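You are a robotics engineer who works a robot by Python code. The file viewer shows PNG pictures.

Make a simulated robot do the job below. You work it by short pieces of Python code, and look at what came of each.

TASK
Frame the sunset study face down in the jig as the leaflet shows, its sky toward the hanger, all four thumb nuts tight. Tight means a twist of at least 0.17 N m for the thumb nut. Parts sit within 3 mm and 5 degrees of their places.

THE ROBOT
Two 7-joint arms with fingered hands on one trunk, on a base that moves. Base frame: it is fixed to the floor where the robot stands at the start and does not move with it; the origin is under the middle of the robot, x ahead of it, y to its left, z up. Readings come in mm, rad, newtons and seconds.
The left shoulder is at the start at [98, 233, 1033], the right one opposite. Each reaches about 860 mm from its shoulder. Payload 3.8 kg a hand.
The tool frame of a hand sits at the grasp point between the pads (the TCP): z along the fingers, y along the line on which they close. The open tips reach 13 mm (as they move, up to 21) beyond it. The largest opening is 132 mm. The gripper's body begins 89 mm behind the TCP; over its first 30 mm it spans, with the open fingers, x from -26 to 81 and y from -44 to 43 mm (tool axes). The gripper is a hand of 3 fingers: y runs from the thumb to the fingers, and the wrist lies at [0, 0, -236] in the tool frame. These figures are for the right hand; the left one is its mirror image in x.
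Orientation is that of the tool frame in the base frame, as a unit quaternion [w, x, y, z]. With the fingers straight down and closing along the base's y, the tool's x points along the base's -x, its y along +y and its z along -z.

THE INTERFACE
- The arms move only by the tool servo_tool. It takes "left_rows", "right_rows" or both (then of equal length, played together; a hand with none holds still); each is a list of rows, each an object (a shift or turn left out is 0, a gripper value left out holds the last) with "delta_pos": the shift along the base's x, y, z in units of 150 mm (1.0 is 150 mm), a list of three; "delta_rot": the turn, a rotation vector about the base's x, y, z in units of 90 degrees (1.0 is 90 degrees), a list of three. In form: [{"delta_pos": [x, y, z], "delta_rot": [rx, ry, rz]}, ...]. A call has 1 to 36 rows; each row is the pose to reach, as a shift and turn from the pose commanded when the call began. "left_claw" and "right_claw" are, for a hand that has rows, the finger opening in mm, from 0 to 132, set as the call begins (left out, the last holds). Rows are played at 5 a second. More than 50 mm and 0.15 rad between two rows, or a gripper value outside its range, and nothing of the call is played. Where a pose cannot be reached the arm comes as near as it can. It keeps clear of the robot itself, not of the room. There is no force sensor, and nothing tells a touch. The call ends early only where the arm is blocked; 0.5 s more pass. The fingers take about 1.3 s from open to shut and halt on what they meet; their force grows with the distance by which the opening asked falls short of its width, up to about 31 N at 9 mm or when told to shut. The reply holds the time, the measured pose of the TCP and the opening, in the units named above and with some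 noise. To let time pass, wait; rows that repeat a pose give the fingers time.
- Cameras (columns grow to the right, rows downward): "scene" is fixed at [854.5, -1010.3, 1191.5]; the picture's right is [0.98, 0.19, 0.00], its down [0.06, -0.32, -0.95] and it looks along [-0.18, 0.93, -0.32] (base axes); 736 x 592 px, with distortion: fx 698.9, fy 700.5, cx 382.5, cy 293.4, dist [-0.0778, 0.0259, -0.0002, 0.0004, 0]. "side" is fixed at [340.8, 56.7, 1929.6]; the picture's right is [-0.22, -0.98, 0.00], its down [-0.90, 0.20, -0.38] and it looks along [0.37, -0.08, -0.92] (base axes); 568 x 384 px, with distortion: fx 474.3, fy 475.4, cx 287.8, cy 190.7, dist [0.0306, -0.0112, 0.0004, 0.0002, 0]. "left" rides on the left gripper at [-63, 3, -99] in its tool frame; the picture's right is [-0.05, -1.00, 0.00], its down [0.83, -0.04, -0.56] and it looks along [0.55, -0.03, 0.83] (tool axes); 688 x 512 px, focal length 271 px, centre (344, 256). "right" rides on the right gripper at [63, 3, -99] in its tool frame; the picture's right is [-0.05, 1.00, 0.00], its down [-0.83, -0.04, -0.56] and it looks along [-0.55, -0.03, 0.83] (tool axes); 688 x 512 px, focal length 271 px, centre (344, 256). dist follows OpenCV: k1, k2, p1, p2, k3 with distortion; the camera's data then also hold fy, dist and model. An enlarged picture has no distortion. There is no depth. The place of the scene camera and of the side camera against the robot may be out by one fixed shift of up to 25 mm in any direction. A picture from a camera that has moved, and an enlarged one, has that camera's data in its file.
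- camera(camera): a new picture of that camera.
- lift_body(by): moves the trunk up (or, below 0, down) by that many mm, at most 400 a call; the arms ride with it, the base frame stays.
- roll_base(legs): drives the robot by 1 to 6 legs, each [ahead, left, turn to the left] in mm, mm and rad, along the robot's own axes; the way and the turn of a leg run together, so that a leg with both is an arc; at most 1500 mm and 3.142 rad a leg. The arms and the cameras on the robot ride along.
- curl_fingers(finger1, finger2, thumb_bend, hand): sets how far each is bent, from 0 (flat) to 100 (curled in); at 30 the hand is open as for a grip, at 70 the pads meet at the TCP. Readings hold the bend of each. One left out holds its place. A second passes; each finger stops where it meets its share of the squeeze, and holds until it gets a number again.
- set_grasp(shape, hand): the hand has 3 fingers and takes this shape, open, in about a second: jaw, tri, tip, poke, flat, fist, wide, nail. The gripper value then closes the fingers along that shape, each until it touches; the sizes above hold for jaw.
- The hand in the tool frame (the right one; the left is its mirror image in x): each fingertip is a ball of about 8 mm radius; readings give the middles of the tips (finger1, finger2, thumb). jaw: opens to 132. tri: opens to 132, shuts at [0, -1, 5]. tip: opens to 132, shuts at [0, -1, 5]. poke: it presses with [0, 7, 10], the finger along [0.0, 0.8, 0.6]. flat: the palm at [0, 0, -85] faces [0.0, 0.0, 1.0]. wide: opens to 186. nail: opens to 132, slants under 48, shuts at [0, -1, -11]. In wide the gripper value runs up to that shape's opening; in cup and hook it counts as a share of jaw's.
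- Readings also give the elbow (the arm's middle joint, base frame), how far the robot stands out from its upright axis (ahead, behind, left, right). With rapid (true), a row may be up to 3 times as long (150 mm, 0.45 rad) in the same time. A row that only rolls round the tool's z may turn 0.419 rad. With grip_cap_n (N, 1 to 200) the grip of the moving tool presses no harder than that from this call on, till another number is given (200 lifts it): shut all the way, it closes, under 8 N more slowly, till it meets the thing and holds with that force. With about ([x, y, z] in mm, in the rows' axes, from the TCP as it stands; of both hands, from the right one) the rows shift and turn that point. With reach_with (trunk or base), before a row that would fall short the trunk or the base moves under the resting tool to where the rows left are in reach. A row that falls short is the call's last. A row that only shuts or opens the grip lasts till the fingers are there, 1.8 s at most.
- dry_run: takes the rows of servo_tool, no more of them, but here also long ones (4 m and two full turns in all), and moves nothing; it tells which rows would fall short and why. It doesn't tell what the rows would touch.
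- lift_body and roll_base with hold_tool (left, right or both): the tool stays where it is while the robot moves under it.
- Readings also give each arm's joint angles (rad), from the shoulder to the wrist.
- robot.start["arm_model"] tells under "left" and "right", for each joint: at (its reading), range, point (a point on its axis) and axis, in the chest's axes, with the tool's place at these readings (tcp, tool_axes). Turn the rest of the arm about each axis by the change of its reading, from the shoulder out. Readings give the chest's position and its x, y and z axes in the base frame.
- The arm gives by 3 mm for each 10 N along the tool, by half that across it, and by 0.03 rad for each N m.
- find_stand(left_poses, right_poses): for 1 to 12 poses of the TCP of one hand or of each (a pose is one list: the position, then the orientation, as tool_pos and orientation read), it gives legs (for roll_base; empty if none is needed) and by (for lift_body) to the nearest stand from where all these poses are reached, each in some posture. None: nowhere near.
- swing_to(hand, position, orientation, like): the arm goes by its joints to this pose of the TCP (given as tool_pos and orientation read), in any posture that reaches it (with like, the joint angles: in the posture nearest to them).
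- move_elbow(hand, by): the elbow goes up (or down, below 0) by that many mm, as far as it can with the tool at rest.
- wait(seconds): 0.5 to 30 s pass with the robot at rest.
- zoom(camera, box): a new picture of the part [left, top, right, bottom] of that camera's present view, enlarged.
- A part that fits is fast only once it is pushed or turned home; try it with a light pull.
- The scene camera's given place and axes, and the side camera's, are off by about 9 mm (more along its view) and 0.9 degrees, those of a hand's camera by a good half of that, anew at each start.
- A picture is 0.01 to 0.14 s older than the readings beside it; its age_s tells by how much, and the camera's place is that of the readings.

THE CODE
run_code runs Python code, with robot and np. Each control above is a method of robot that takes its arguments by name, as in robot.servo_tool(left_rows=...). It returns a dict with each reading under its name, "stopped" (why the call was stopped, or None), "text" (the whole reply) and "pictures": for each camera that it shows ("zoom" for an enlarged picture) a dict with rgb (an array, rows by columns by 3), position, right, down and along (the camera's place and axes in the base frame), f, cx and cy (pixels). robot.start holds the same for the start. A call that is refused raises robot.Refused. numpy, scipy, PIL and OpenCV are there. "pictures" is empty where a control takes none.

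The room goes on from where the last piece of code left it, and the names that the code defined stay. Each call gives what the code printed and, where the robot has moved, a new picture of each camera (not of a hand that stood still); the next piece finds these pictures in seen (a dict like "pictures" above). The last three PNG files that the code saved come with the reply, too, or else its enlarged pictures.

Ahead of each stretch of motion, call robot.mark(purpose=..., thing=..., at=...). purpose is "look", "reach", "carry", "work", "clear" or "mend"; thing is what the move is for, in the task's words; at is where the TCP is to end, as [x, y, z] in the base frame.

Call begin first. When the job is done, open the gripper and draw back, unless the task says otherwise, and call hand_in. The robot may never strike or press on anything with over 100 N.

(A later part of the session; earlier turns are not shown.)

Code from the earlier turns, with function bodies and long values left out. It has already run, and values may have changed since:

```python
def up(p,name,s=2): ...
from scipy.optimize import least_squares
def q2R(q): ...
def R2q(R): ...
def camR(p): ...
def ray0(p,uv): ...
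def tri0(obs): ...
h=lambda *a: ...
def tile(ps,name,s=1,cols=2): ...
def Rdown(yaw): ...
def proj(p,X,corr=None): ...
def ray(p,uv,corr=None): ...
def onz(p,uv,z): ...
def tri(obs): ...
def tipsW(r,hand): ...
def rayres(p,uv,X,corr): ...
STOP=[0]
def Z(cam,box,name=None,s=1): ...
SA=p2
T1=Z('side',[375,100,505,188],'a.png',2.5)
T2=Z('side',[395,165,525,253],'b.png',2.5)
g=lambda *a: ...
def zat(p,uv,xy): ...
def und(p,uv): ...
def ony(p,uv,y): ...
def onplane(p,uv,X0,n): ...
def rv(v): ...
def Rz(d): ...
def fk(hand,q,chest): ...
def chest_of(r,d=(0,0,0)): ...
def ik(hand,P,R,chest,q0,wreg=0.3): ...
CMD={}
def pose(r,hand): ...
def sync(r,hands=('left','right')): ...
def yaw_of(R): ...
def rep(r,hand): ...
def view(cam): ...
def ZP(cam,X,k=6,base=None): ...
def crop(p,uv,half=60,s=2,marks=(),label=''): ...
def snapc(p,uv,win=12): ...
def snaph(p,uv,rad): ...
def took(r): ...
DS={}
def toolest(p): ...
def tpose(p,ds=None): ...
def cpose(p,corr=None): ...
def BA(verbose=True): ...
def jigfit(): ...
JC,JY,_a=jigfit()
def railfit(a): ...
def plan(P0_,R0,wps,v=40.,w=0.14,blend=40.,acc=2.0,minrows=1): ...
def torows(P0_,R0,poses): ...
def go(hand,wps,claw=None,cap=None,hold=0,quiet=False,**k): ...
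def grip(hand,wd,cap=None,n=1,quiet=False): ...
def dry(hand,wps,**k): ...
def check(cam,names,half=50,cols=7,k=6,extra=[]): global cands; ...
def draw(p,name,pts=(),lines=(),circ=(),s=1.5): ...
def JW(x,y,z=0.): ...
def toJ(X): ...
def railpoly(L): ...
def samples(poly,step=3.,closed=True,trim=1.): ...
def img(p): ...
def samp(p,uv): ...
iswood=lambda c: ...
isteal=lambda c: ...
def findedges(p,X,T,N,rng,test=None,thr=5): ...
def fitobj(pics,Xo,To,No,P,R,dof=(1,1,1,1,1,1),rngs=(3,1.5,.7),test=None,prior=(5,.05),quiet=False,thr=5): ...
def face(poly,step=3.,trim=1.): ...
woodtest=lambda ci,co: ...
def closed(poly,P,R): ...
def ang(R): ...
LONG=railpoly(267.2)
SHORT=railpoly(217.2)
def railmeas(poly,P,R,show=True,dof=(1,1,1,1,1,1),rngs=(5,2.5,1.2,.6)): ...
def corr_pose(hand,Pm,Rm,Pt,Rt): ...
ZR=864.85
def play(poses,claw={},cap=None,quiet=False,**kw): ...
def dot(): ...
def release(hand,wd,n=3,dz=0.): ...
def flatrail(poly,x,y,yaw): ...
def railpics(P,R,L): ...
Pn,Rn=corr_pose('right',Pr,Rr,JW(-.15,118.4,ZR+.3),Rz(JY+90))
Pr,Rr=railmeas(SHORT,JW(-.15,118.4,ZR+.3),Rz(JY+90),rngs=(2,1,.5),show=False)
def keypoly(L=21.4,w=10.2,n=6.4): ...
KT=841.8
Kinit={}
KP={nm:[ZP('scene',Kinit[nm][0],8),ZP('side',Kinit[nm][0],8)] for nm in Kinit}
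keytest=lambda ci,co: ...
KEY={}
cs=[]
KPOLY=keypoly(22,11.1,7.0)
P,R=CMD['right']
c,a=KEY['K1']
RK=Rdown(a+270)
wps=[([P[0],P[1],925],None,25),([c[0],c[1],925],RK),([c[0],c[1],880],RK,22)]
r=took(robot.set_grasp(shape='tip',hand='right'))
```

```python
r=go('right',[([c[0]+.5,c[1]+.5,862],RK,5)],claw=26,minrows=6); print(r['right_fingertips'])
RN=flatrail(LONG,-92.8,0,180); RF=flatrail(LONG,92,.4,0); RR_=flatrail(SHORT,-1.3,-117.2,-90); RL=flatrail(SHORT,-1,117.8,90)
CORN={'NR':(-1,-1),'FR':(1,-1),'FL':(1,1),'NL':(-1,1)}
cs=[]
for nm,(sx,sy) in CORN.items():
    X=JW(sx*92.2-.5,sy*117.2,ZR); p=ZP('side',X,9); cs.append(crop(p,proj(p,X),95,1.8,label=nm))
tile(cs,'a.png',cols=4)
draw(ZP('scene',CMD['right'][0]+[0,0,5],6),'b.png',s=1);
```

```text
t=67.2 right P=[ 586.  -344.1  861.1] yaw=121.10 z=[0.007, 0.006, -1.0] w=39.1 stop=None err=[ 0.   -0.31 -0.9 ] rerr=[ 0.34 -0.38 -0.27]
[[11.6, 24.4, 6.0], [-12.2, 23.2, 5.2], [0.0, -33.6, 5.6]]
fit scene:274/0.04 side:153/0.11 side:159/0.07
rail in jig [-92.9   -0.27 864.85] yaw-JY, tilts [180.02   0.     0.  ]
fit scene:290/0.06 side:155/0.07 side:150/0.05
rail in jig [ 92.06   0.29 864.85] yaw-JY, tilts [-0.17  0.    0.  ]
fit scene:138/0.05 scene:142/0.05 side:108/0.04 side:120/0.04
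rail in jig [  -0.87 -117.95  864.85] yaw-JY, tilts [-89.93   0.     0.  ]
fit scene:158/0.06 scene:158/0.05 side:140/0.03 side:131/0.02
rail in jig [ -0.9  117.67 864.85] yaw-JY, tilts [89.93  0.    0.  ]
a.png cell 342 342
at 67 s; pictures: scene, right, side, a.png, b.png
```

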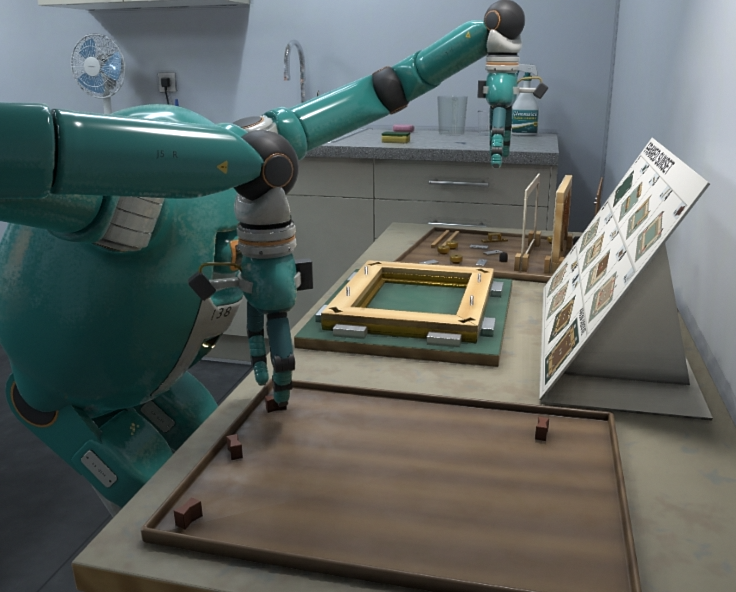

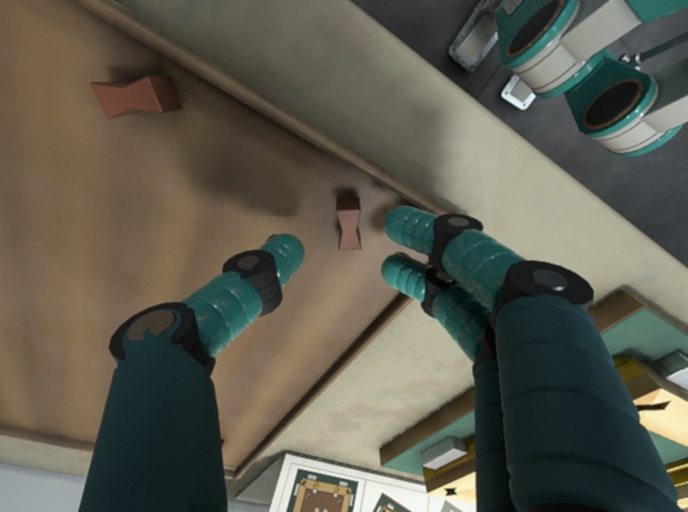

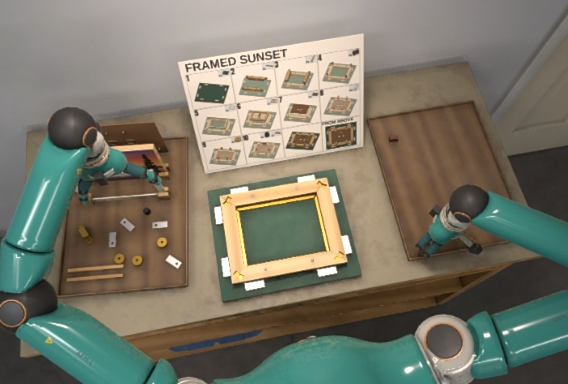

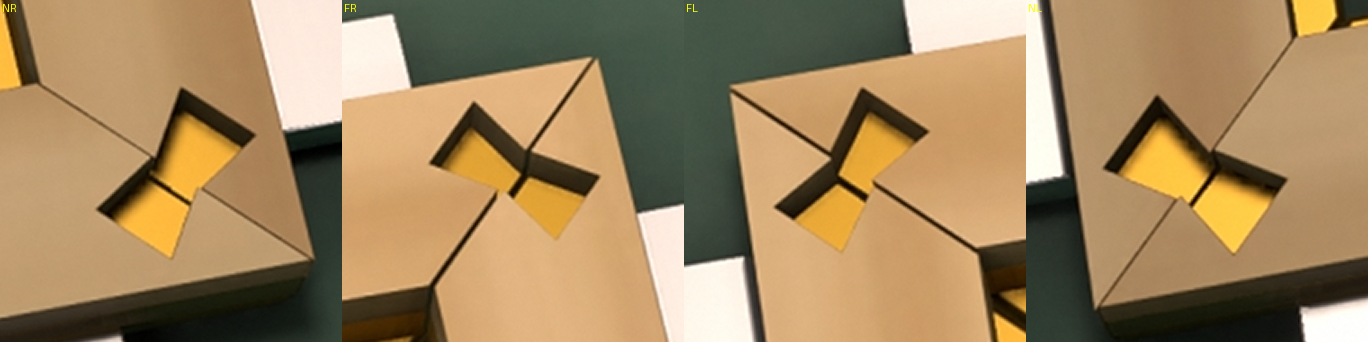

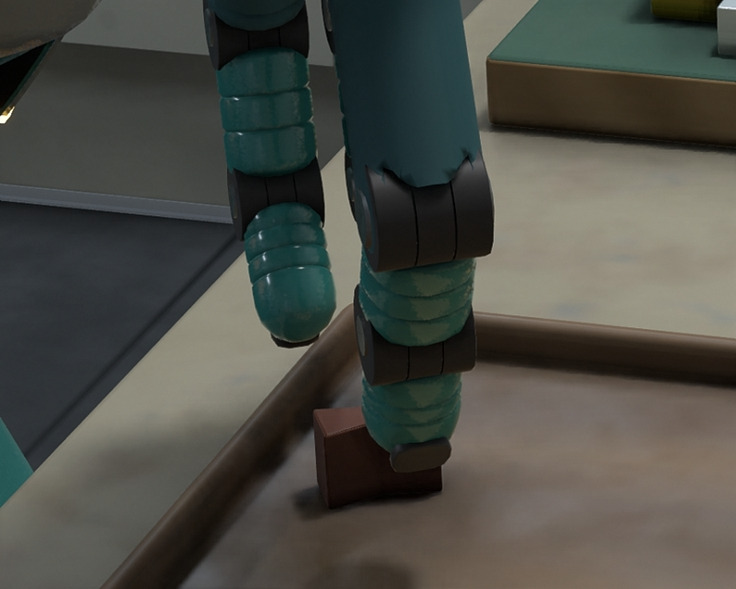

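```python
b=view('right')
p=Z('right',[290,150,460,277]); 
P_,R_=fitobj([p],*face(KPOLY,1.),KEY['K1'][0],Rz(KEY['K1'][1]),dof=(1,1,0,0,0,1),rngs=(1.5,.8,.5),test=keytest,thr=2.5); print(P_,ang(R_),tpose(p)[0],(P_-tpose(p)[0])@tpose(p)[1])
tray=[onz(SA,h(*u),834.5) for u in [(100,903),(797,101)]]; print(tray)
draw(p,'a.png',lines=[closed(KPOLY,P_,R_),tray],s=1.3);
# pocket size
pk=[ZP('side',JW(sx*92.2-.5,sy*117.2,ZR),7) for sx,sy in CORN.values()]
def railpoly(L,w=16.4,n0=4.2,n1=6.3,dep=11.):
    e=L/2; s=np.sqrt(.5)
    def pocket(sg):
        c=np.array([0,sg*(e-w)]); t=np.array([s,sg*s]); n=np.array([s,-sg*s]); return [c-n0*t,c-n1*t+dep*n,c+n1*t+dep*n,c+n0*t]
    pts=[np.array([w,-e]),np.array([w,e])]+pocket(1)[::-1]+[np.array([-w,e-2*w]),np.array([-w,-e+2*w])]+pocket(-1)
    return np.array([[a,b,0] for a,b in pts])
def offs(pics,poly,P,R,test,rng=.8,step=1.,thr=5):
    out=[]
    for i in range(len(poly)):
        X,T=samples(poly[[i,(i+1)%len(poly)]],step,False,1.2); ar=np.sum(poly[:,0]*np.roll(poly[:,1],-1)-poly[:,1]*np.roll(poly[:,0],-1)); N=np.cross([0,0,np.sign(ar)],T); v=[]
        for p in pics:
            for k,uv,n,sc in findedges(p,P+X@R.T,T@R.T,N@R.T,rng,test,thr):
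                z=(P+X[k]@R.T); v.append(np.dot(onplane(p,uv,z,R[:,2])-z,N[k]@R.T))
        out.append(np.median(v) if v else np.nan)
    return np.array(out)
for poly,(P_,R_) in ((LONG,RN),(LONG,RF),(SHORT,RR_),(SHORT,RL)): print(offs(pk,poly,P_,R_,lambda a,b:iswood(a)))
print('key',offs([p],KPOLY,*fitobj([p],*face(KPOLY,1.),KEY['K1'][0],Rz(KEY['K1'][1]),dof=(1,1,0,0,0,1),rngs=(1.5,.8,.5),test=keytest,thr=2.5),keytest,thr=2.5))
```

```text
fit right:52/0.14
[ 585.16 -344.46  841.8 ] [-149.9    0.     0. ] [ 586.   -344.39  860.93] [ 0.9   0.34 19.12]
[array([ 553.88, -578.56,  834.5 ]), array([ 563.09, -286.78,  834.5 ])]
[-0.11  0.18  0.12  0.08 -0.44 -0.49 -0.67  0.16 -0.33  0.05  0.2  -0.53]
[-0.01  0.04  0.07  0.07 -0.28  0.03 -0.05 -0.   -0.29  0.    0.2  -0.  ]
[-0.14  0.01  0.12  0.2  -0.21 -0.06 -0.    0.24 -0.39  0.1   0.15 -0.45]
[ 0.06  0.04  0.16 -0.09 -0.21 -0.59 -0.16  0.05 -0.15  0.24 -0.02  0.  ]
fit right:52/0.14
key [ 0.08 -0.26  0.01  0.16 -0.71 -0.09]
at 67 s; pictures: a.png
```

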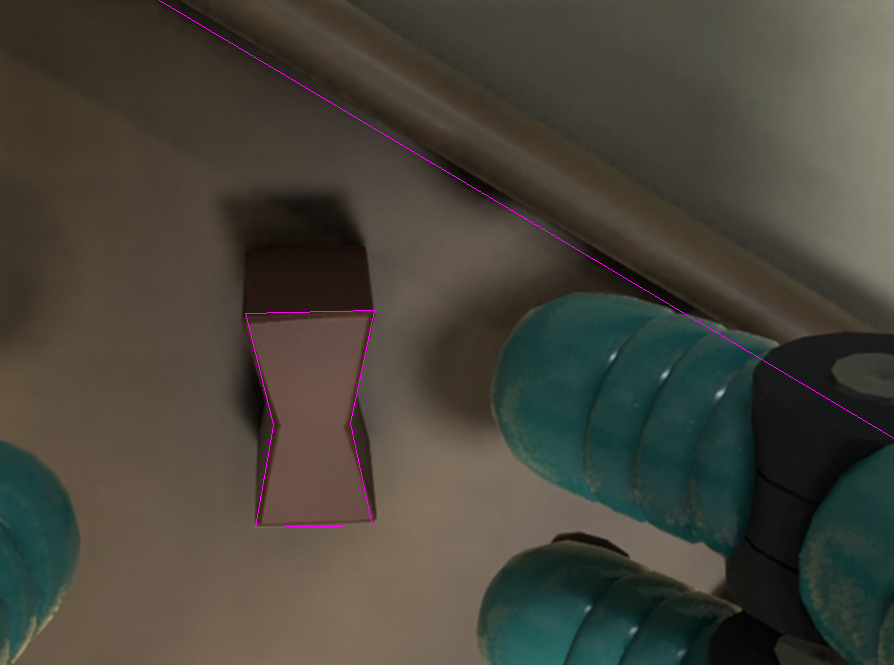

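```python
LONG=railpoly(267.3,16.45,4.35,6.45,11.15); SHORT=railpoly(217.3,16.45,4.35,6.45,11.15); KPOLY=keypoly(22,11.5,7.3)
c,a=KEY['K2']; RK=Rdown(a-90); u=RK[:,1]
robot.mark(purpose='reach',thing='butterfly key',at=[c[0],c[1],844])
r=go('right',[([c[0]+.5+u[0],c[1]+u[1],862],RK)],claw=16); print(r['right_fingertips'],r['right_joint angles'])
def keymeas_tray(nm):
    p=ZP('right',KEY[nm][0],4)
    P_,R_=fitobj([p],*face(KPOLY,1.),KEY[nm][0],Rz(KEY[nm][1]),dof=(1,1,0,0,0,1),rngs=(2,1,.5),test=keytest,thr=2.5); T=tpose(p)
    print('key',P_,ang(R_)[0],'in tool',(P_-T[0])@T[1],'rel yaw',(ang(R_)[0]+90-yaw_of(T[1])+90)%180-90)
    draw(p,'a.png',lines=[closed(KPOLY,P_,R_),tray],s=1); return (P_-T[0])@T[1]
kt=keymeas_tray('K2')
```

```text
t=70.3 right P=[ 577.6 -441.1  860.1] yaw=34.21 z=[0.002, -0.001, -1.0] w=15.5 stop=None err=[-0.39  0.77 -1.9 ] rerr=[-0.05 -0.1  -0.23]
[[12.1, 16.0, 5.3], [-12.5, 16.7, 4.7], [0.2, -16.7, 3.7]] [1.597, 2.3, -1.173, 2.26, 1.932, -1.3, -0.208]
fit right:66/0.09
key [ 576.62 -441.85  841.8 ] 123.29409389444027 in tool [-0.05 -1.67 18.32] rel yaw -0.9379725660842269
at 70 s; pictures: scene, right, side, a.png
```

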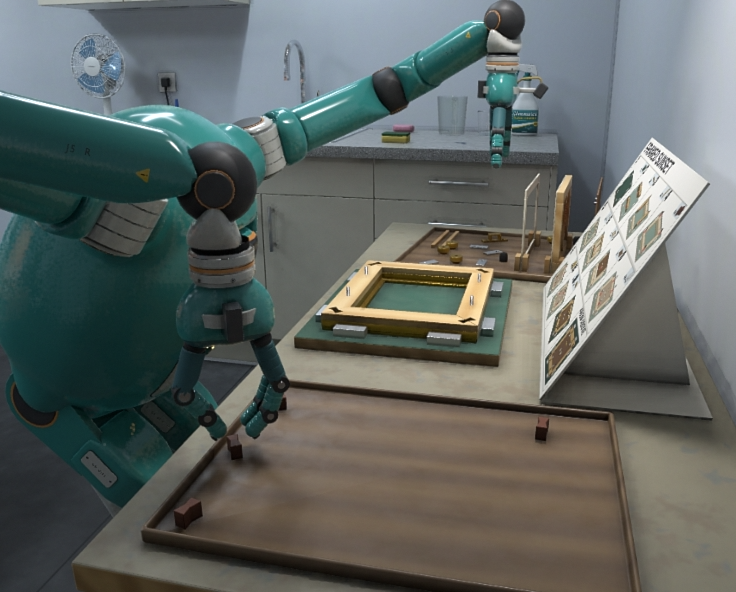

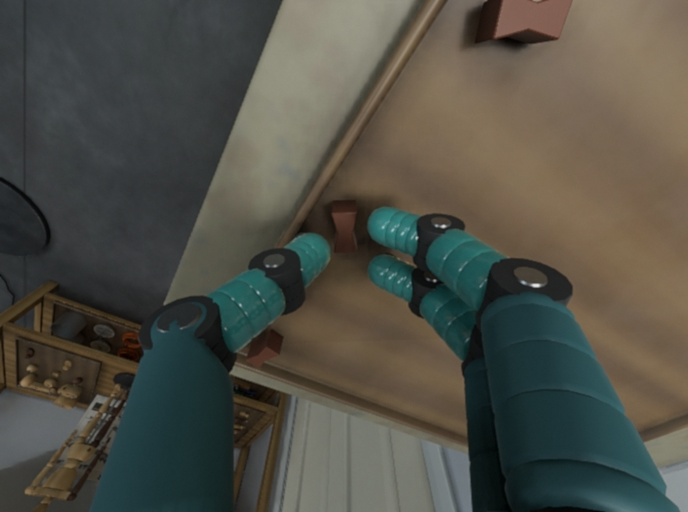

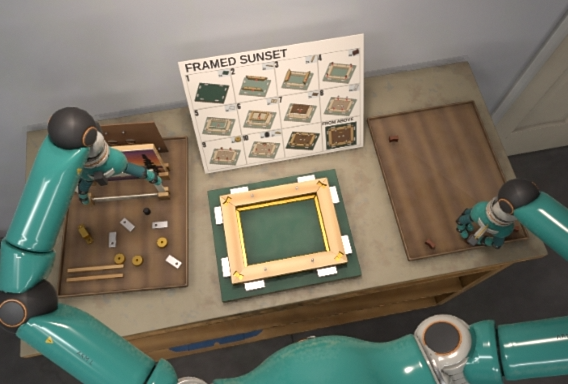

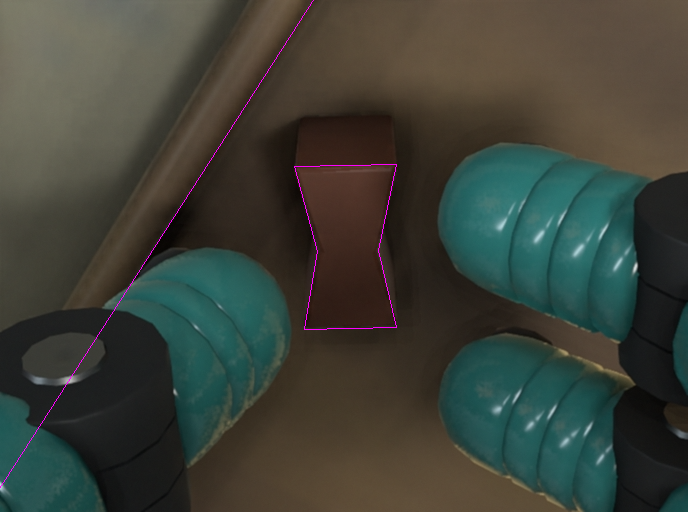

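```python
P,R=CMD['right']
r=go('right',[(P+1.6*u+[0,0,-16.6],R,6)],acc=1)
r=grip('right',0,cap=10)
draw(Z('right',[270,170,442,298]),'a.png',s=1); draw(ZP('scene',KEY['K2'][0],7),'b.png',s=1);
```

```text
t=71.5 right P=[ 578.9 -440.4  844.8] yaw=34.31 z=[0.002, -0.001, -1.0] w=15.5 stop=None err=[-0.41  0.57 -0.6 ] rerr=[-0.05 -0.1  -0.13]
t=72.7 right P=[ 578.8 -440.2  844.9] yaw=34.31 z=[0.002, -0.001, -1.0] w=6.1 stop=None err=[-0.51  0.77 -0.5 ] rerr=[-0.05 -0.1  -0.13]
  tips [[12.2, 10.3, 5.2], [-12.4, 12.4, 4.7], [-0.1, -10.7, 4.1]] [69.0, 68.0, 68.0]
at 73 s; pictures: scene, right, side, a.png, b.png
```

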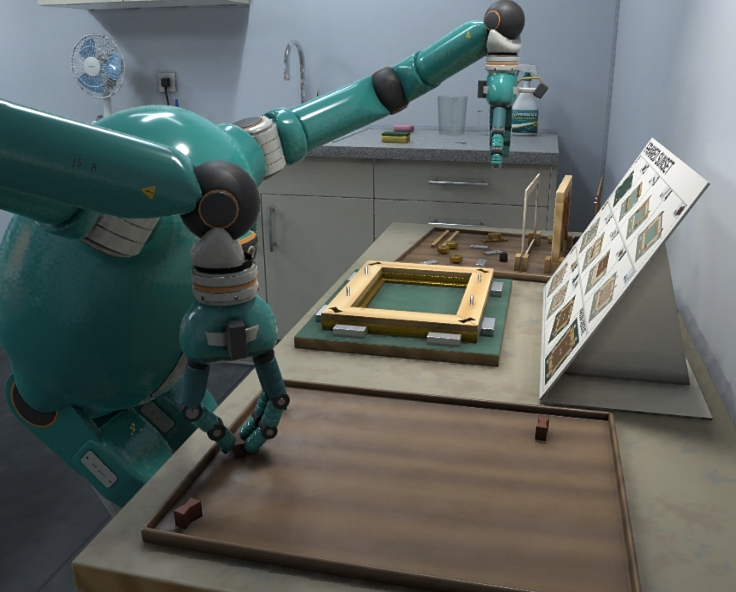

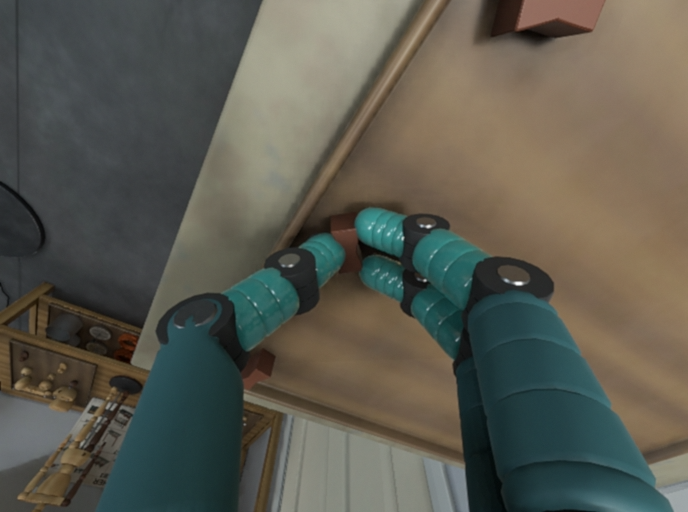

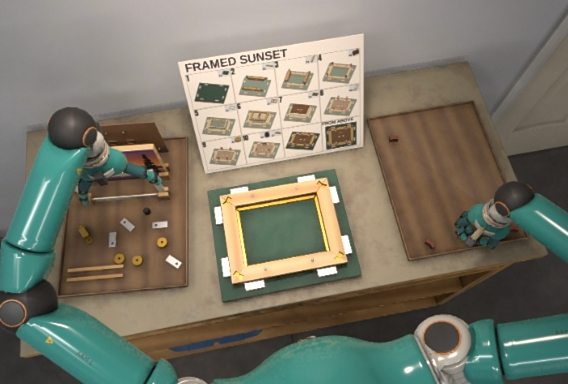

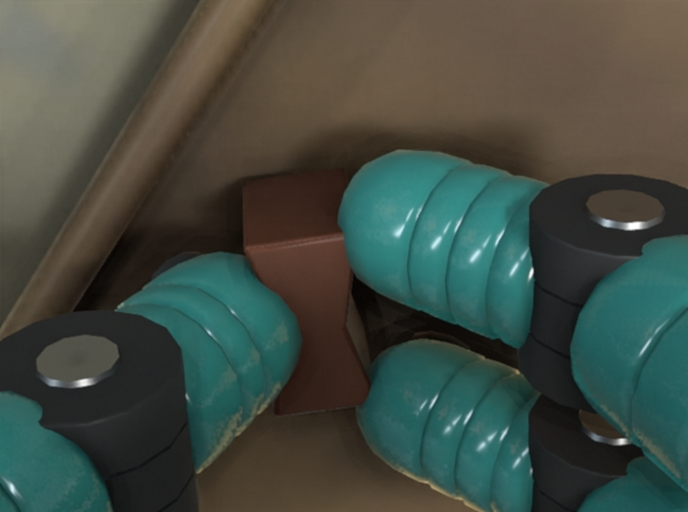

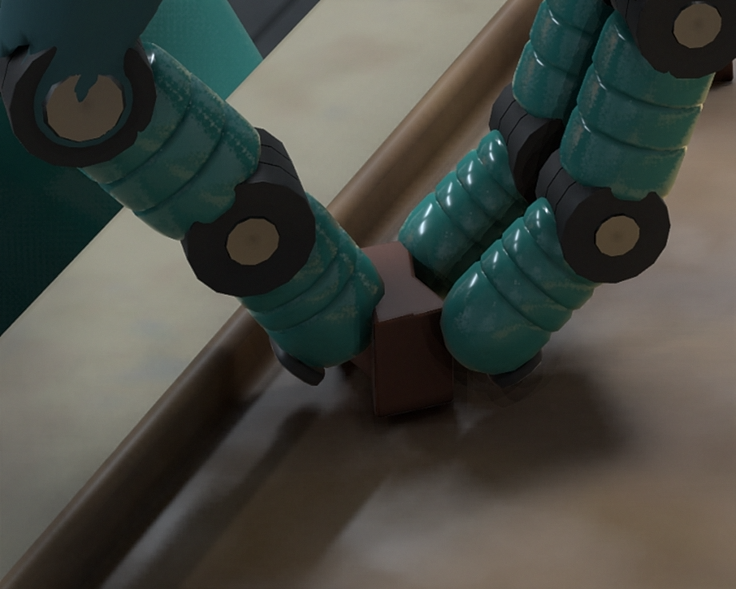

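```python
def pnp(obs,P,R,dof=(1,1,1,1,1,1)):
    dof=np.array(dof,bool)
    def ps(x):
        d=np.zeros(6); d[dof]=x; return P+d[:3],rv(d[3:]/100)@R
    def res(x):
        P_,R_=ps(x); return np.concatenate([rayres(p,uv,P_+R_@np.array(X,float),None) for p,uv,X in obs])
    s=least_squares(res,np.zeros(dof.sum())); print('pnp res',np.abs(s.fun).reshape(-1,2).max(1)); return ps(s.x)
pa=Z('right',[270,170,442,298]); pb=ZP('scene',KEY['K2'][0],7)
# key frame: x along tool x, y = -tool y (z up)
obs=[(pa,(246,249),(11,5.75,0)),(pa,(274,414),(-11,5.75,0)),(pa,(368,405),(-11,-5.75,0)),(pa,(243,181),(11,5.75,-16)),(pa,(341,168),(11,-5.75,-16)),
     (pb,(372,320),(-11,5.75,0)),(pb,(444,307),(-11,-5.75,0)),(pb,(374,418),(-11,5.75,-16)),(pb,(454,402),(-11,-5.75,-16)),(pb,(403,241),(11,-5.75,0))]
Pk,Rk=pnp(obs,KEY['K2'][0],Rz(124.4)); T=tpose(pa)
print(Pk,ang(Rk),'tool',(Pk-T[0])@T[1],'bottom',(Pk+Rk@[0,0,-16]),T[1].T@Rk)
def prism(poly,hh,P,R): return [closed(poly,P,R),closed(poly-[0,0,hh],P,R)]+[np.array([q,q-[0,0,hh]])@R.T+P for q in poly]
tile([draw(p,None,lines=prism(KPOLY,16,Pk,Rk),s=1) for p in (pa,pb)],'a.png')
```

```text
pnp res [0.49 0.65 0.75 0.15 0.3  0.32 0.52 0.37 0.44 0.23]
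[ 578.49 -440.42  842.64] [129.08   0.93   2.53] tool [ 0.28 -0.47  1.51] bottom [ 578.24 -441.12  826.66] [[ 1.   -0.08  0.03]
 [-0.08 -1.    0.04]
 [ 0.02 -0.04 -1.  ]]
a.png cell 736 589
at 73 s; pictures: a.png
```

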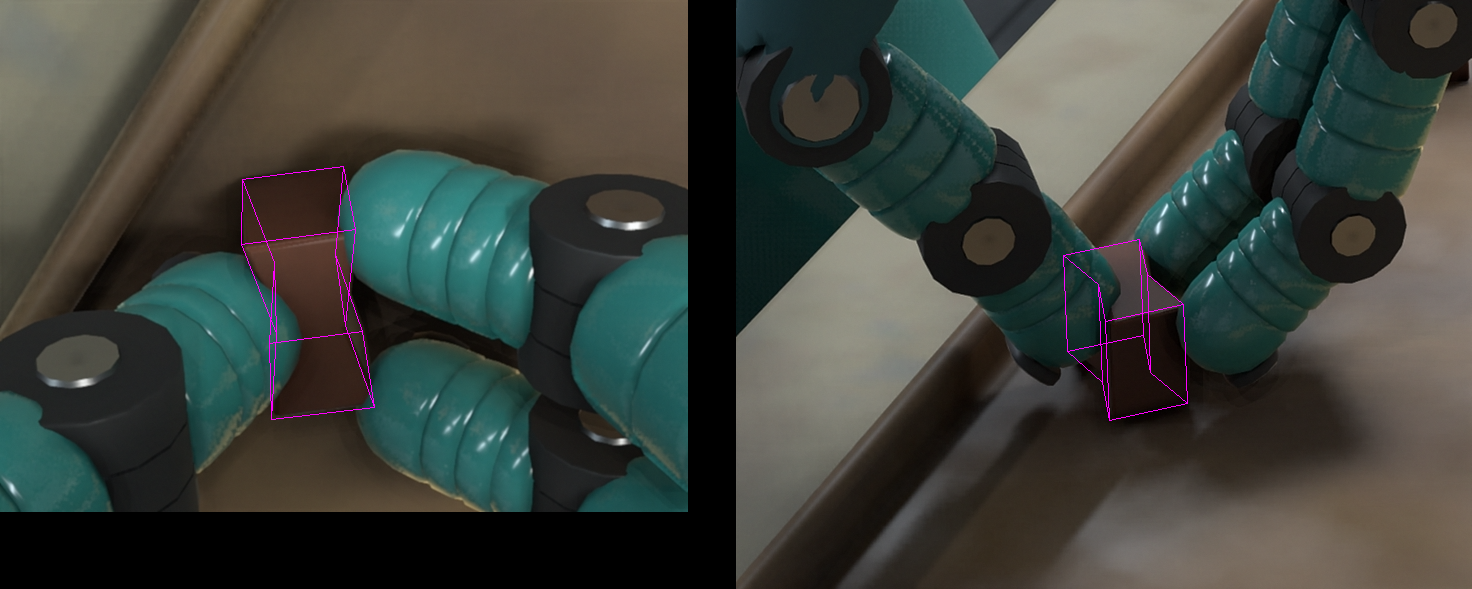

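```python
def pocket(nm):
    sx,sy=CORN[nm]; (Pl,Rl)=RF if sx>0 else RN; (Ps,Rs)=RL if sy>0 else RR_; X=JW(sx*92.2,sy*117.2,ZR)
    near=lambda P,R,e: min([P+R@[0,s*e,0] for s in(-1,1)],key=lambda q:np.linalg.norm(q-X))
    a,b=near(Pl,Rl,117.2),near(Ps,Rs,92.2); return (a+b)/2,JY+(135 if sx*sy>0 else 45),a-b
for nm in CORN: print(nm,pocket(nm))
pc,pa_,_=pocket('FL')
Pn,Rn=corr_pose('right',Pk,Rk,pc+[0,0,16+4],Rz(pa_)); p0=CMD['right'][0]
wps=[([p0[0],p0[1],915],None,20),([Pn[0],Pn[1],915],Rn),(Pn-[0,0,1],Rn,15)]
dry('right',wps,blend=25)
robot.mark(purpose='carry',thing='butterfly key',at=[float(Pn[0]),float(Pn[1]),880])
r=go('right',wps,blend=25); print(r['right_fingertips'])
def fitmulti(items,setp,n,rngs,prior,quiet=False,thr=4):
    """items: callable giving [(pic,Xo,To,No,test)] ; setp(x)->(P,R) object pose (may also change DS)"""
    x=np.zeros(n)
    for rng in rngs:
        P,R=setp(x); E2=[]
        for p,Xo,To,No,test in items(P,R):
            ee=findedges(p,P+Xo@R.T,To@R.T,No@R.T,rng,test,thr)
            if ee: E2.append((p,Xo[[e[0] for e in ee]],np.array([e[1] for e in ee]),np.array([e[2] for e in ee]),np.array([e[3] for e in ee])))
        def res(x):
            P,R=setp(x); return np.concatenate([np.sum((proj(p,P+Xo@R.T)-u)*nn,1)*sc/0.2 for p,Xo,u,nn,sc in E2]+[x/prior])
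        s=least_squares(res,x,loss='cauchy',diff_step=None,x_scale=1.); x=s.x
    if not quiet:
        k=0;msg=[]
        for p,Xo,u,nn,sc in E2: msg.append(f"{p['cam']}:{len(Xo)}/{np.median(np.abs(s.fun[k:k+len(Xo)]))*.2:.2f}"); k+=len(Xo)
        print('fit',' '.join(msg),'x',x)
    return setp(x)
def frame_edges():
    out=[]
    for poly,(P,R) in ((LONG,RN),(LONG,RF),(SHORT,RR_),(SHORT,RL)):
        for i in (0,2,3,4,6,8,9,10):
            X,T=samples(poly[[i,(i+1)%12]],3. if i in(0,6) else 1.2,False,1.); out.append((P+X@R.T,T@R.T,np.cross([0,0,1.],T)@R.T))
    return [np.vstack([o[k] for o in out]) for k in range(3)]
def register(hand,pics=None,edges=None,test=None,rngs=(2.5,1.2,.6)):
    pics=pics or [Z(hand,[0,0,344,256]),Z(hand,[344,0,688,256]),Z(hand,[172,256,516,512]),Z(hand,[258,150,430,278])]
    key=(hand,STOP[0]); toolest(pics[0]); E=edges or frame_edges()
    def setp(x): DS[key]=np.concatenate([x[:3],x[3:]/100]); return np.zeros(3),np.eye(3)
    fitmulti(lambda P,R:[(p,*E,test or (lambda a,b:iswood(a) and not isteal(b) and a.sum()>b.sum())) for p in pics],setp,6,rngs,np.array([.3,.3,.3,.06,.06,.06]))
    return pics
def sil(poly,hh,p,P,R,step=1.,crease=False):
    o=(cpose(p)[0]-P)@R; n=len(poly); ar=np.sign(np.sum(poly[:,0]*np.roll(poly[:,1],-1)-poly[:,1]*np.roll(poly[:,0],-1))); out=[]
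    nf=[-np.cross([0,0,ar],poly[(i+1)%n]-poly[i]) for i in range(n)]; nf=[v/np.linalg.norm(v) for v in nf]
    vis=[np.dot(o-poly[i],nf[i])>0.06*np.linalg.norm(o) for i in range(n)]; dz=np.array([0,0,hh])
    def add(a,b,N):
        X,T=samples(np.array([a,b]),step,False,min(1.2,np.linalg.norm(b-a)/3)); out.append((X,T,np.tile(N,(len(X),1))))
    for i in range(n):
        a,b=poly[i],poly[(i+1)%n]; t=(b-a)/np.linalg.norm(b-a)
        if vis[i]: add(a-dz,b-dz,[0,0,1.])
        if not vis[i] or crease: add(a,b,-nf[i])
        if vis[i] and not vis[i-1] and np.dot(nf[i-1],t)<0: add(a,a-dz,t)
        if vis[i] and not vis[(i+1)%n] and np.dot(nf[(i+1)%n],t)>0: add(b,b-dz,-t)
    return [np.vstack([o_[k] for o_ in out]) for k in range(3)]
def fitprism(pics,poly,hh,P,R,test,rngs=(2,1,.5),prior=(1,1,1,2,2,2),thr=3,crease=False):
    c=P+R@[0,0,-hh/2]
    def setp(x): D=rv(x[3:]/100); return c+x[:3]+D@(P-c),D@R
    return fitmulti(lambda P_,R_:[(p,*sil(poly,hh,p,P_,R_,crease=crease),test) for p in pics],setp,6,rngs,np.array(prior,float),thr=thr)
KREL=((Pk-T[0])@T[1],T[1].T@Rk)
keytest2=lambda ci,co: bool(ci[0]>ci[1]*1.3) and not isteal(co) and co.sum()>ci.sum()
def keyhover(nm,rel,show=True):
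    pics=register('right'); pa=Z('right',[270,160,442,288]); T=tpose(pa); P,R=T[0]+T[1]@rel[0],T[1]@rel[1]
    pb=ZP('scene',P-[0,0,10],8); ps_=ZP('side',P,9)
    P,R=fitprism([pa,pb],KPOLY,16,P,R,keytest2)
    pc,a,_=pocket(nm); e=(P+R@[0,0,-16]-pc)@Rz(a); print('bottom vs pocket (long, across, up)',e,'yaw',(ang(R)[0]-a+90)%180-90,'tilt',ang(R)[1:])
    L=prism(KPOLY,16,P,R); Lr=[closed(poly,*PR) for poly,PR in ((LONG,RN),(LONG,RF),(SHORT,RR_),(SHORT,RL))]
    if show:
        ims=[]
        for p in (pa,pb,ps_):
            q=dict(p); q['rgb']=draw(p,None,lines=L+[l for l in Lr if ((l-cpose(p)[0])@cpose(p)[1][:,2]).min()>10],s=2); hf=24*p['f']/np.linalg.norm(P-cpose(p)[0])*2
            ims.append(crop(q,proj(p,P-[0,0,10])*2,hf,270/hf))
        tile(ims,'a.png',cols=3)
    return P,R,((P-T[0])@T[1],T[1].T@R)
Pk,Rk,KREL=keyhover('FL',KREL)
```

```text
NR (array([ 595.57, -117.38,  864.85]), np.float64(133.44926487292543), array([0.22, 0.59, 0.  ]))
FR (array([ 780.  , -121.98,  864.85]), np.float64(43.44926487292544), array([0.41, 0.93, 0.  ]))
FL (array([786.69, 112.82, 864.85]), np.float64(133.44926487292543), array([ 1.11, -0.09,  0.  ]))
NL (array([601.87, 117.66, 864.85]), np.float64(43.44926487292544), array([ 0.13, -0.85,  0.  ]))
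22 every row is in reach
right fingertips at the last pose, as now bent (base frame): [[788.0, 128.0, 882.0], [804.0, 111.0, 881.0], [779.0, 106.0, 882.0]]
t=77.4 right P=[787.6 111.6 887.7] yaw=38.64 z=[0.015, 0.044, -0.999] w=5.8 stop=None err=[ 0.09 -0.61  1.1 ] rerr=[-0.06 -0.09 -0.17]
[[12.2, 10.3, 5.2], [-12.4, 12.4, 4.7], [-0.1, -10.7, 4.1]]
fit right:48/0.02 right:27/0.02 right:21/0.04 x [-0.34  1.47 -0.2   0.01  0.02  0.07]
fit right:38/0.10 scene:36/0.08 x [-0.3   0.92  0.64  5.22  0.4   1.8 ]
bottom vs pocket (long, across, up) [ 1.21 -1.92  5.85] yaw 1.0758366646820718 tilt [ 0.28 -3.05]
a.png cell 540 540
at 77 s; pictures: scene, right, side, a.png
```

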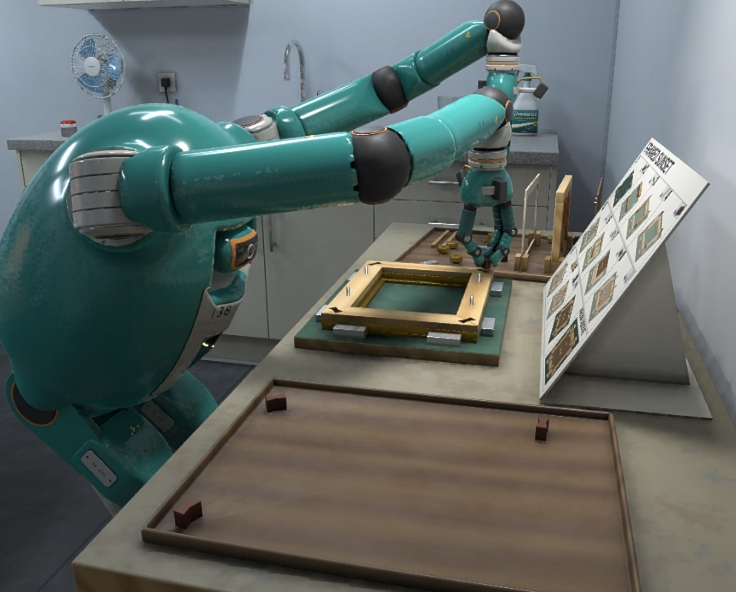

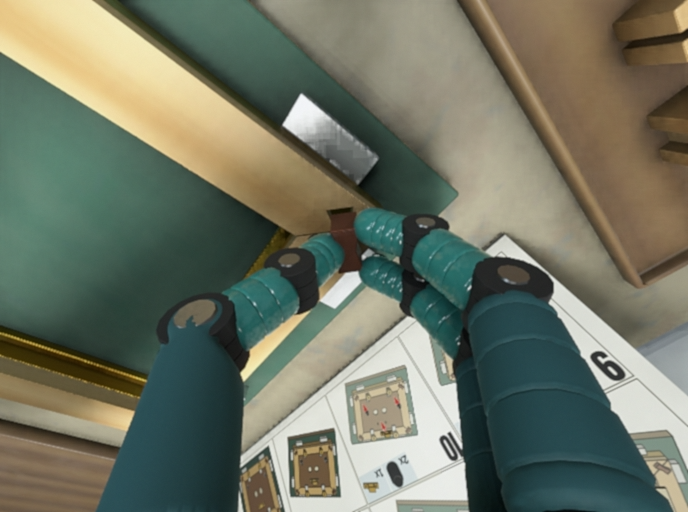

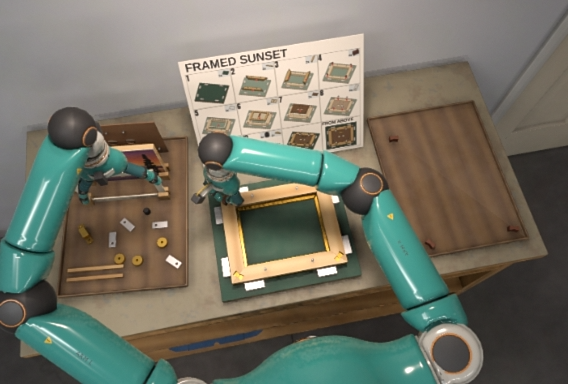

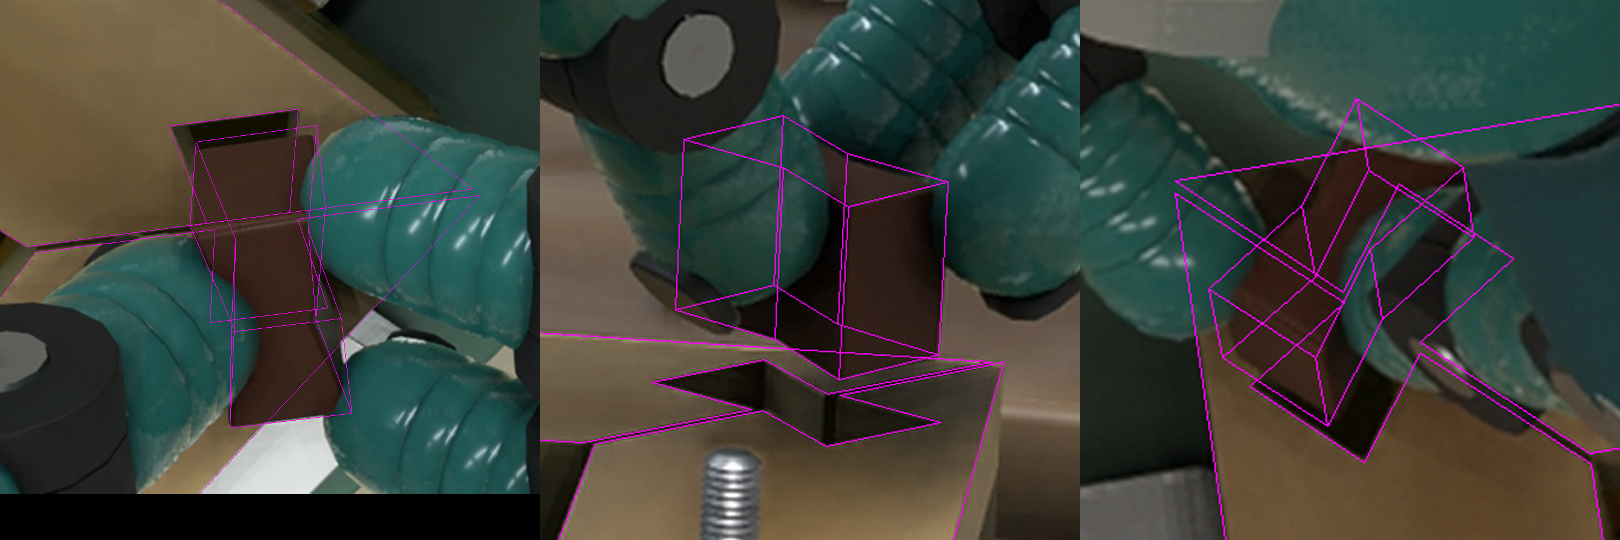

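```python
REG=[('right',STOP[0])]
def keyto(nm,Pk,Rk,hgt):
    pc,a,_=pocket(nm); a=a+180*round((ang(Rk)[0]-a)/180); return corr_pose('right',Pk,Rk,pc+[0,0,16+hgt],Rz(a))
Pn,Rn=keyto('FL',Pk,Rk,1.2)
r=go('right',[(Pn,Rn,3)],acc=1)
Pk,Rk,KREL=keyhover('FL',KREL); REG.append(('right',STOP[0]))
```

```text
t=78.4 right P=[786.  109.7 881.8] yaw=37.64 z=[0.016, -0.012, -1.0] w=5.8 stop=None err=[-0.83 -1.16 -0.27] rerr=[-0.23  0.07 -0.19]
fit right:45/0.02 right:35/0.01 right:22/0.02 x [-0.17  1.11  0.33  0.01  0.03  0.01]
fit right:35/0.07 scene:34/0.09 x [ 0.07 -0.3  -0.37  0.72  3.19 -1.16]
bottom vs pocket (long, across, up) [-0.39  1.6   0.21] yaw -0.6920942149171765 tilt [ 2.07 -0.24]
a.png cell 540 540
at 78 s; pictures: scene, right, side, a.png
```

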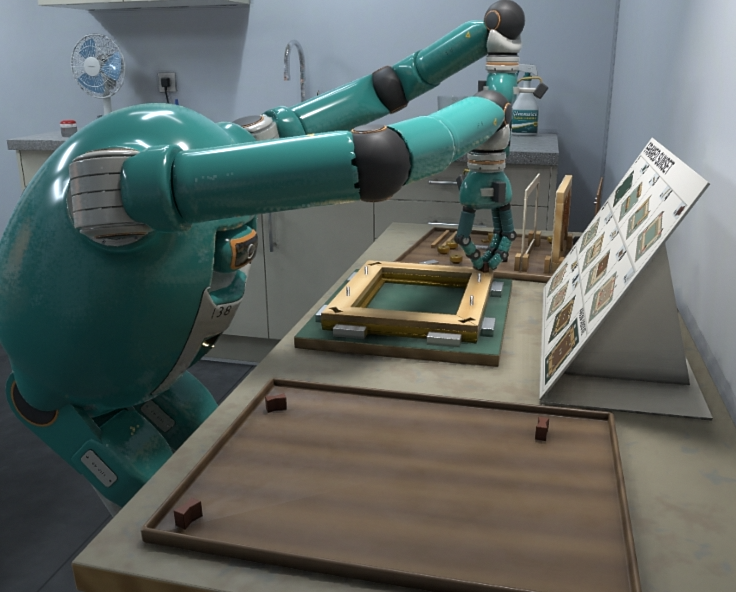

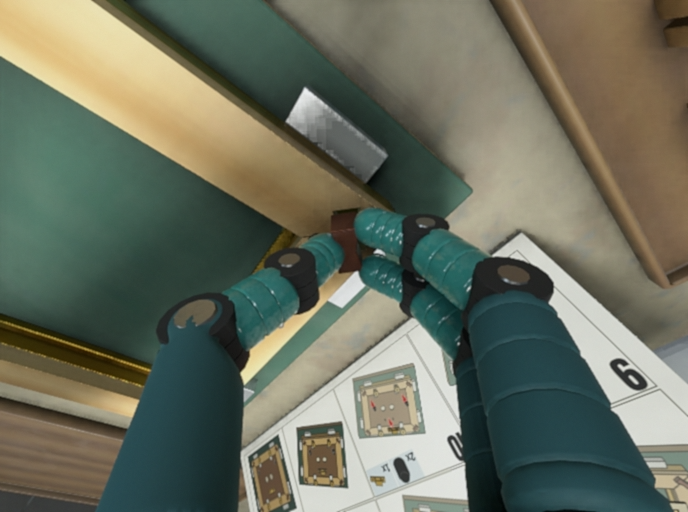

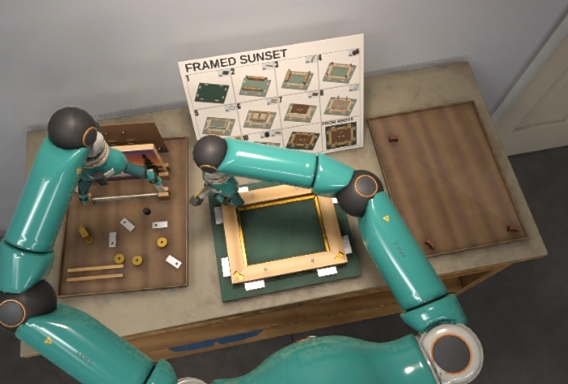

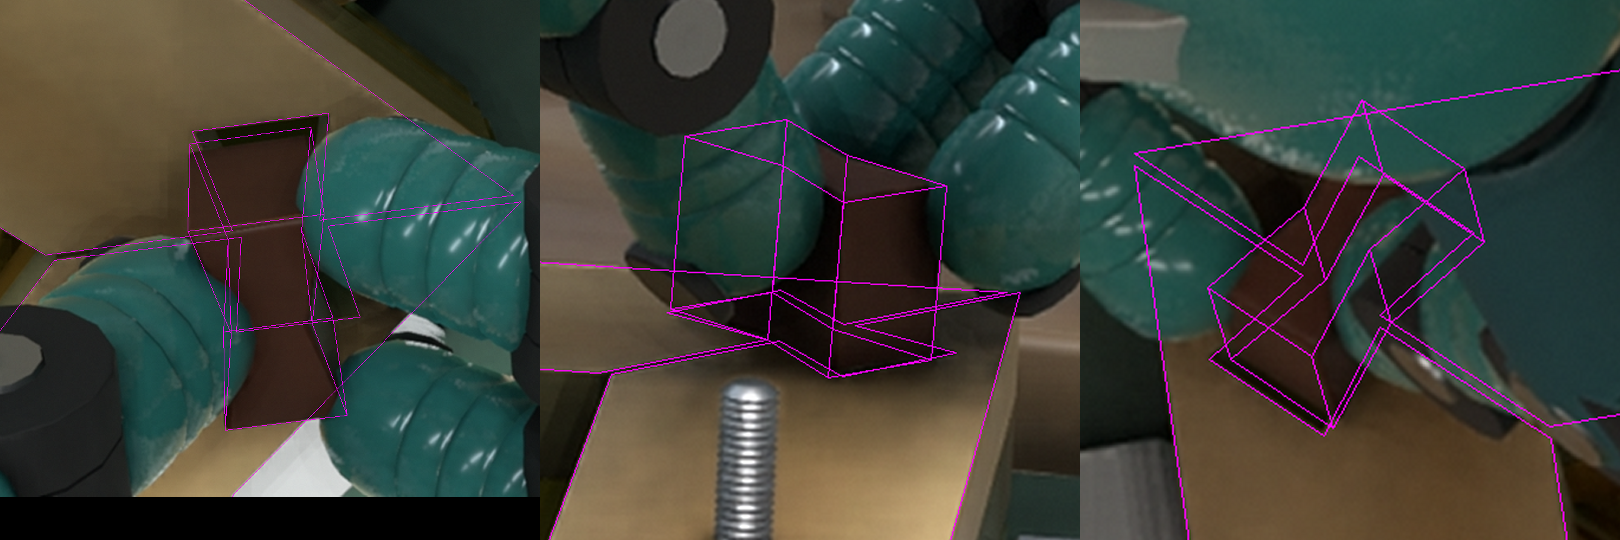

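```python
def keyshift(nm,Pk,Rk,hgt,gain=1.):
    pc,a,_=pocket(nm); d=pc+[0,0,hgt]-(Pk+Rk@[0,0,-16]); d[:2]*=gain; return CMD['right'][0]+d,CMD['right'][1]
Pn,Rn=keyshift('FL',Pk,Rk,.5,.85)
r=play({'right':[(Pn,Rn)]*2})
Pk,Rk,KREL=keyhover('FL',KREL); REG.append(('right',STOP[0]))
```

```text
t=78.9 right P=[786.  111.2 881.9] yaw=37.80 z=[0.016, -0.012, -1.0] w=5.8 stop=None err=[-1.59 -0.83 -0.46] rerr=[-0.23  0.08 -0.03]
fit right:45/0.02 right:35/0.03 right:22/0.03 x [ 0.88  1.02  0.37  0.01  0.03 -0.  ]
fit right:39/0.09 scene:35/0.07 x [ 0.07 -0.16 -0.24 -1.51 -1.08  0.25]
bottom vs pocket (long, across, up) [-0.2   0.17 -0.16] yaw -0.45807754259774924 tilt [1.35 0.62]
a.png cell 540 540
at 79 s; pictures: scene, side, a.png
```

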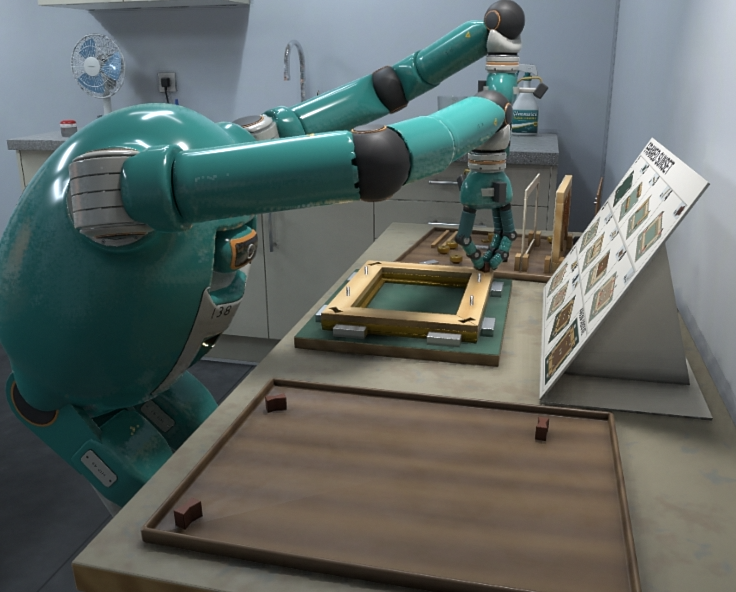

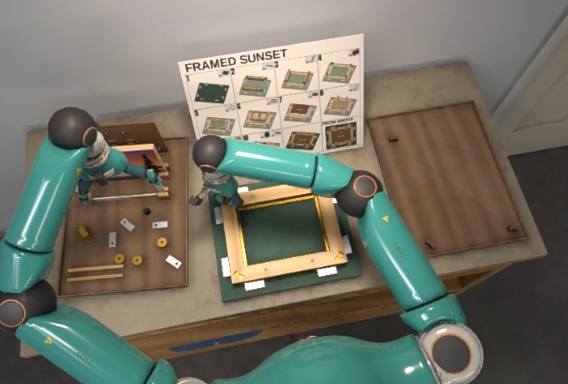

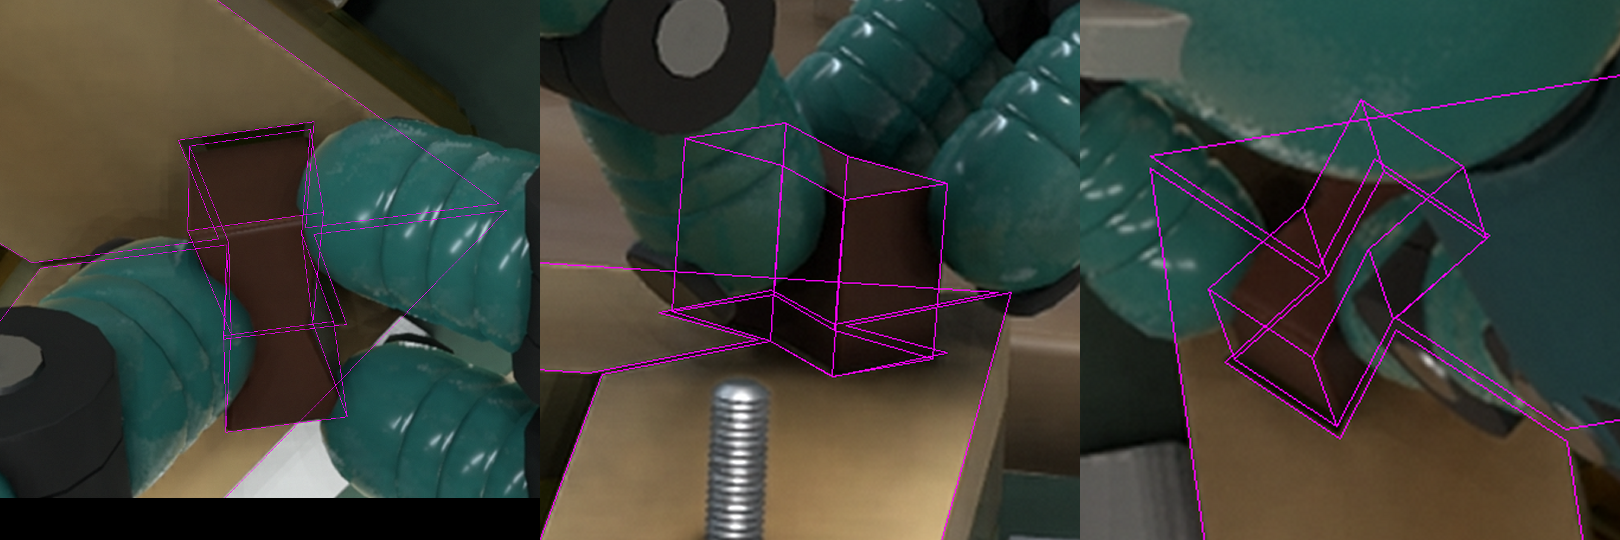

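```python
P,R=CMD['right']
r=go('right',[(P+[0,0,-4.2],R,1.5)],acc=1); print(r['right_fingertips'])
def keylook(nm,s=1):
    pc=pocket(nm)[0]; pa=Z('right',[270,160,442,288]); pb=ZP('scene',pc+[0,0,5],8); ps_=ZP('side',pc,9); ims=[]; a=pocket(nm)[1]
    for p in (pa,pb,ps_):
        q=dict(p); q['rgb']=draw(p,None,lines=[closed(KPOLY,pc+[0,0,6],Rz(a))],s=2); hf=24*p['f']/np.linalg.norm(pc-cpose(p)[0])*2
        ims.append(crop(q,proj(p,pc+[0,0,6])*2,hf,220/hf))
    tile(ims,'a.png',cols=3)
keylook('FL')
```

```text
t=79.9 right P=[787.8 112.3 878.6] yaw=37.90 z=[0.019, -0.011, -1.0] w=5.7 stop=None err=[0.21 0.27 0.44] rerr=[-0.18 -0.08  0.07]
[[12.2, 10.3, 5.2], [-12.4, 12.4, 4.7], [-0.1, -10.7, 4.1]]
a.png cell 440 440
at 80 s; pictures: scene, right, side, a.png
```

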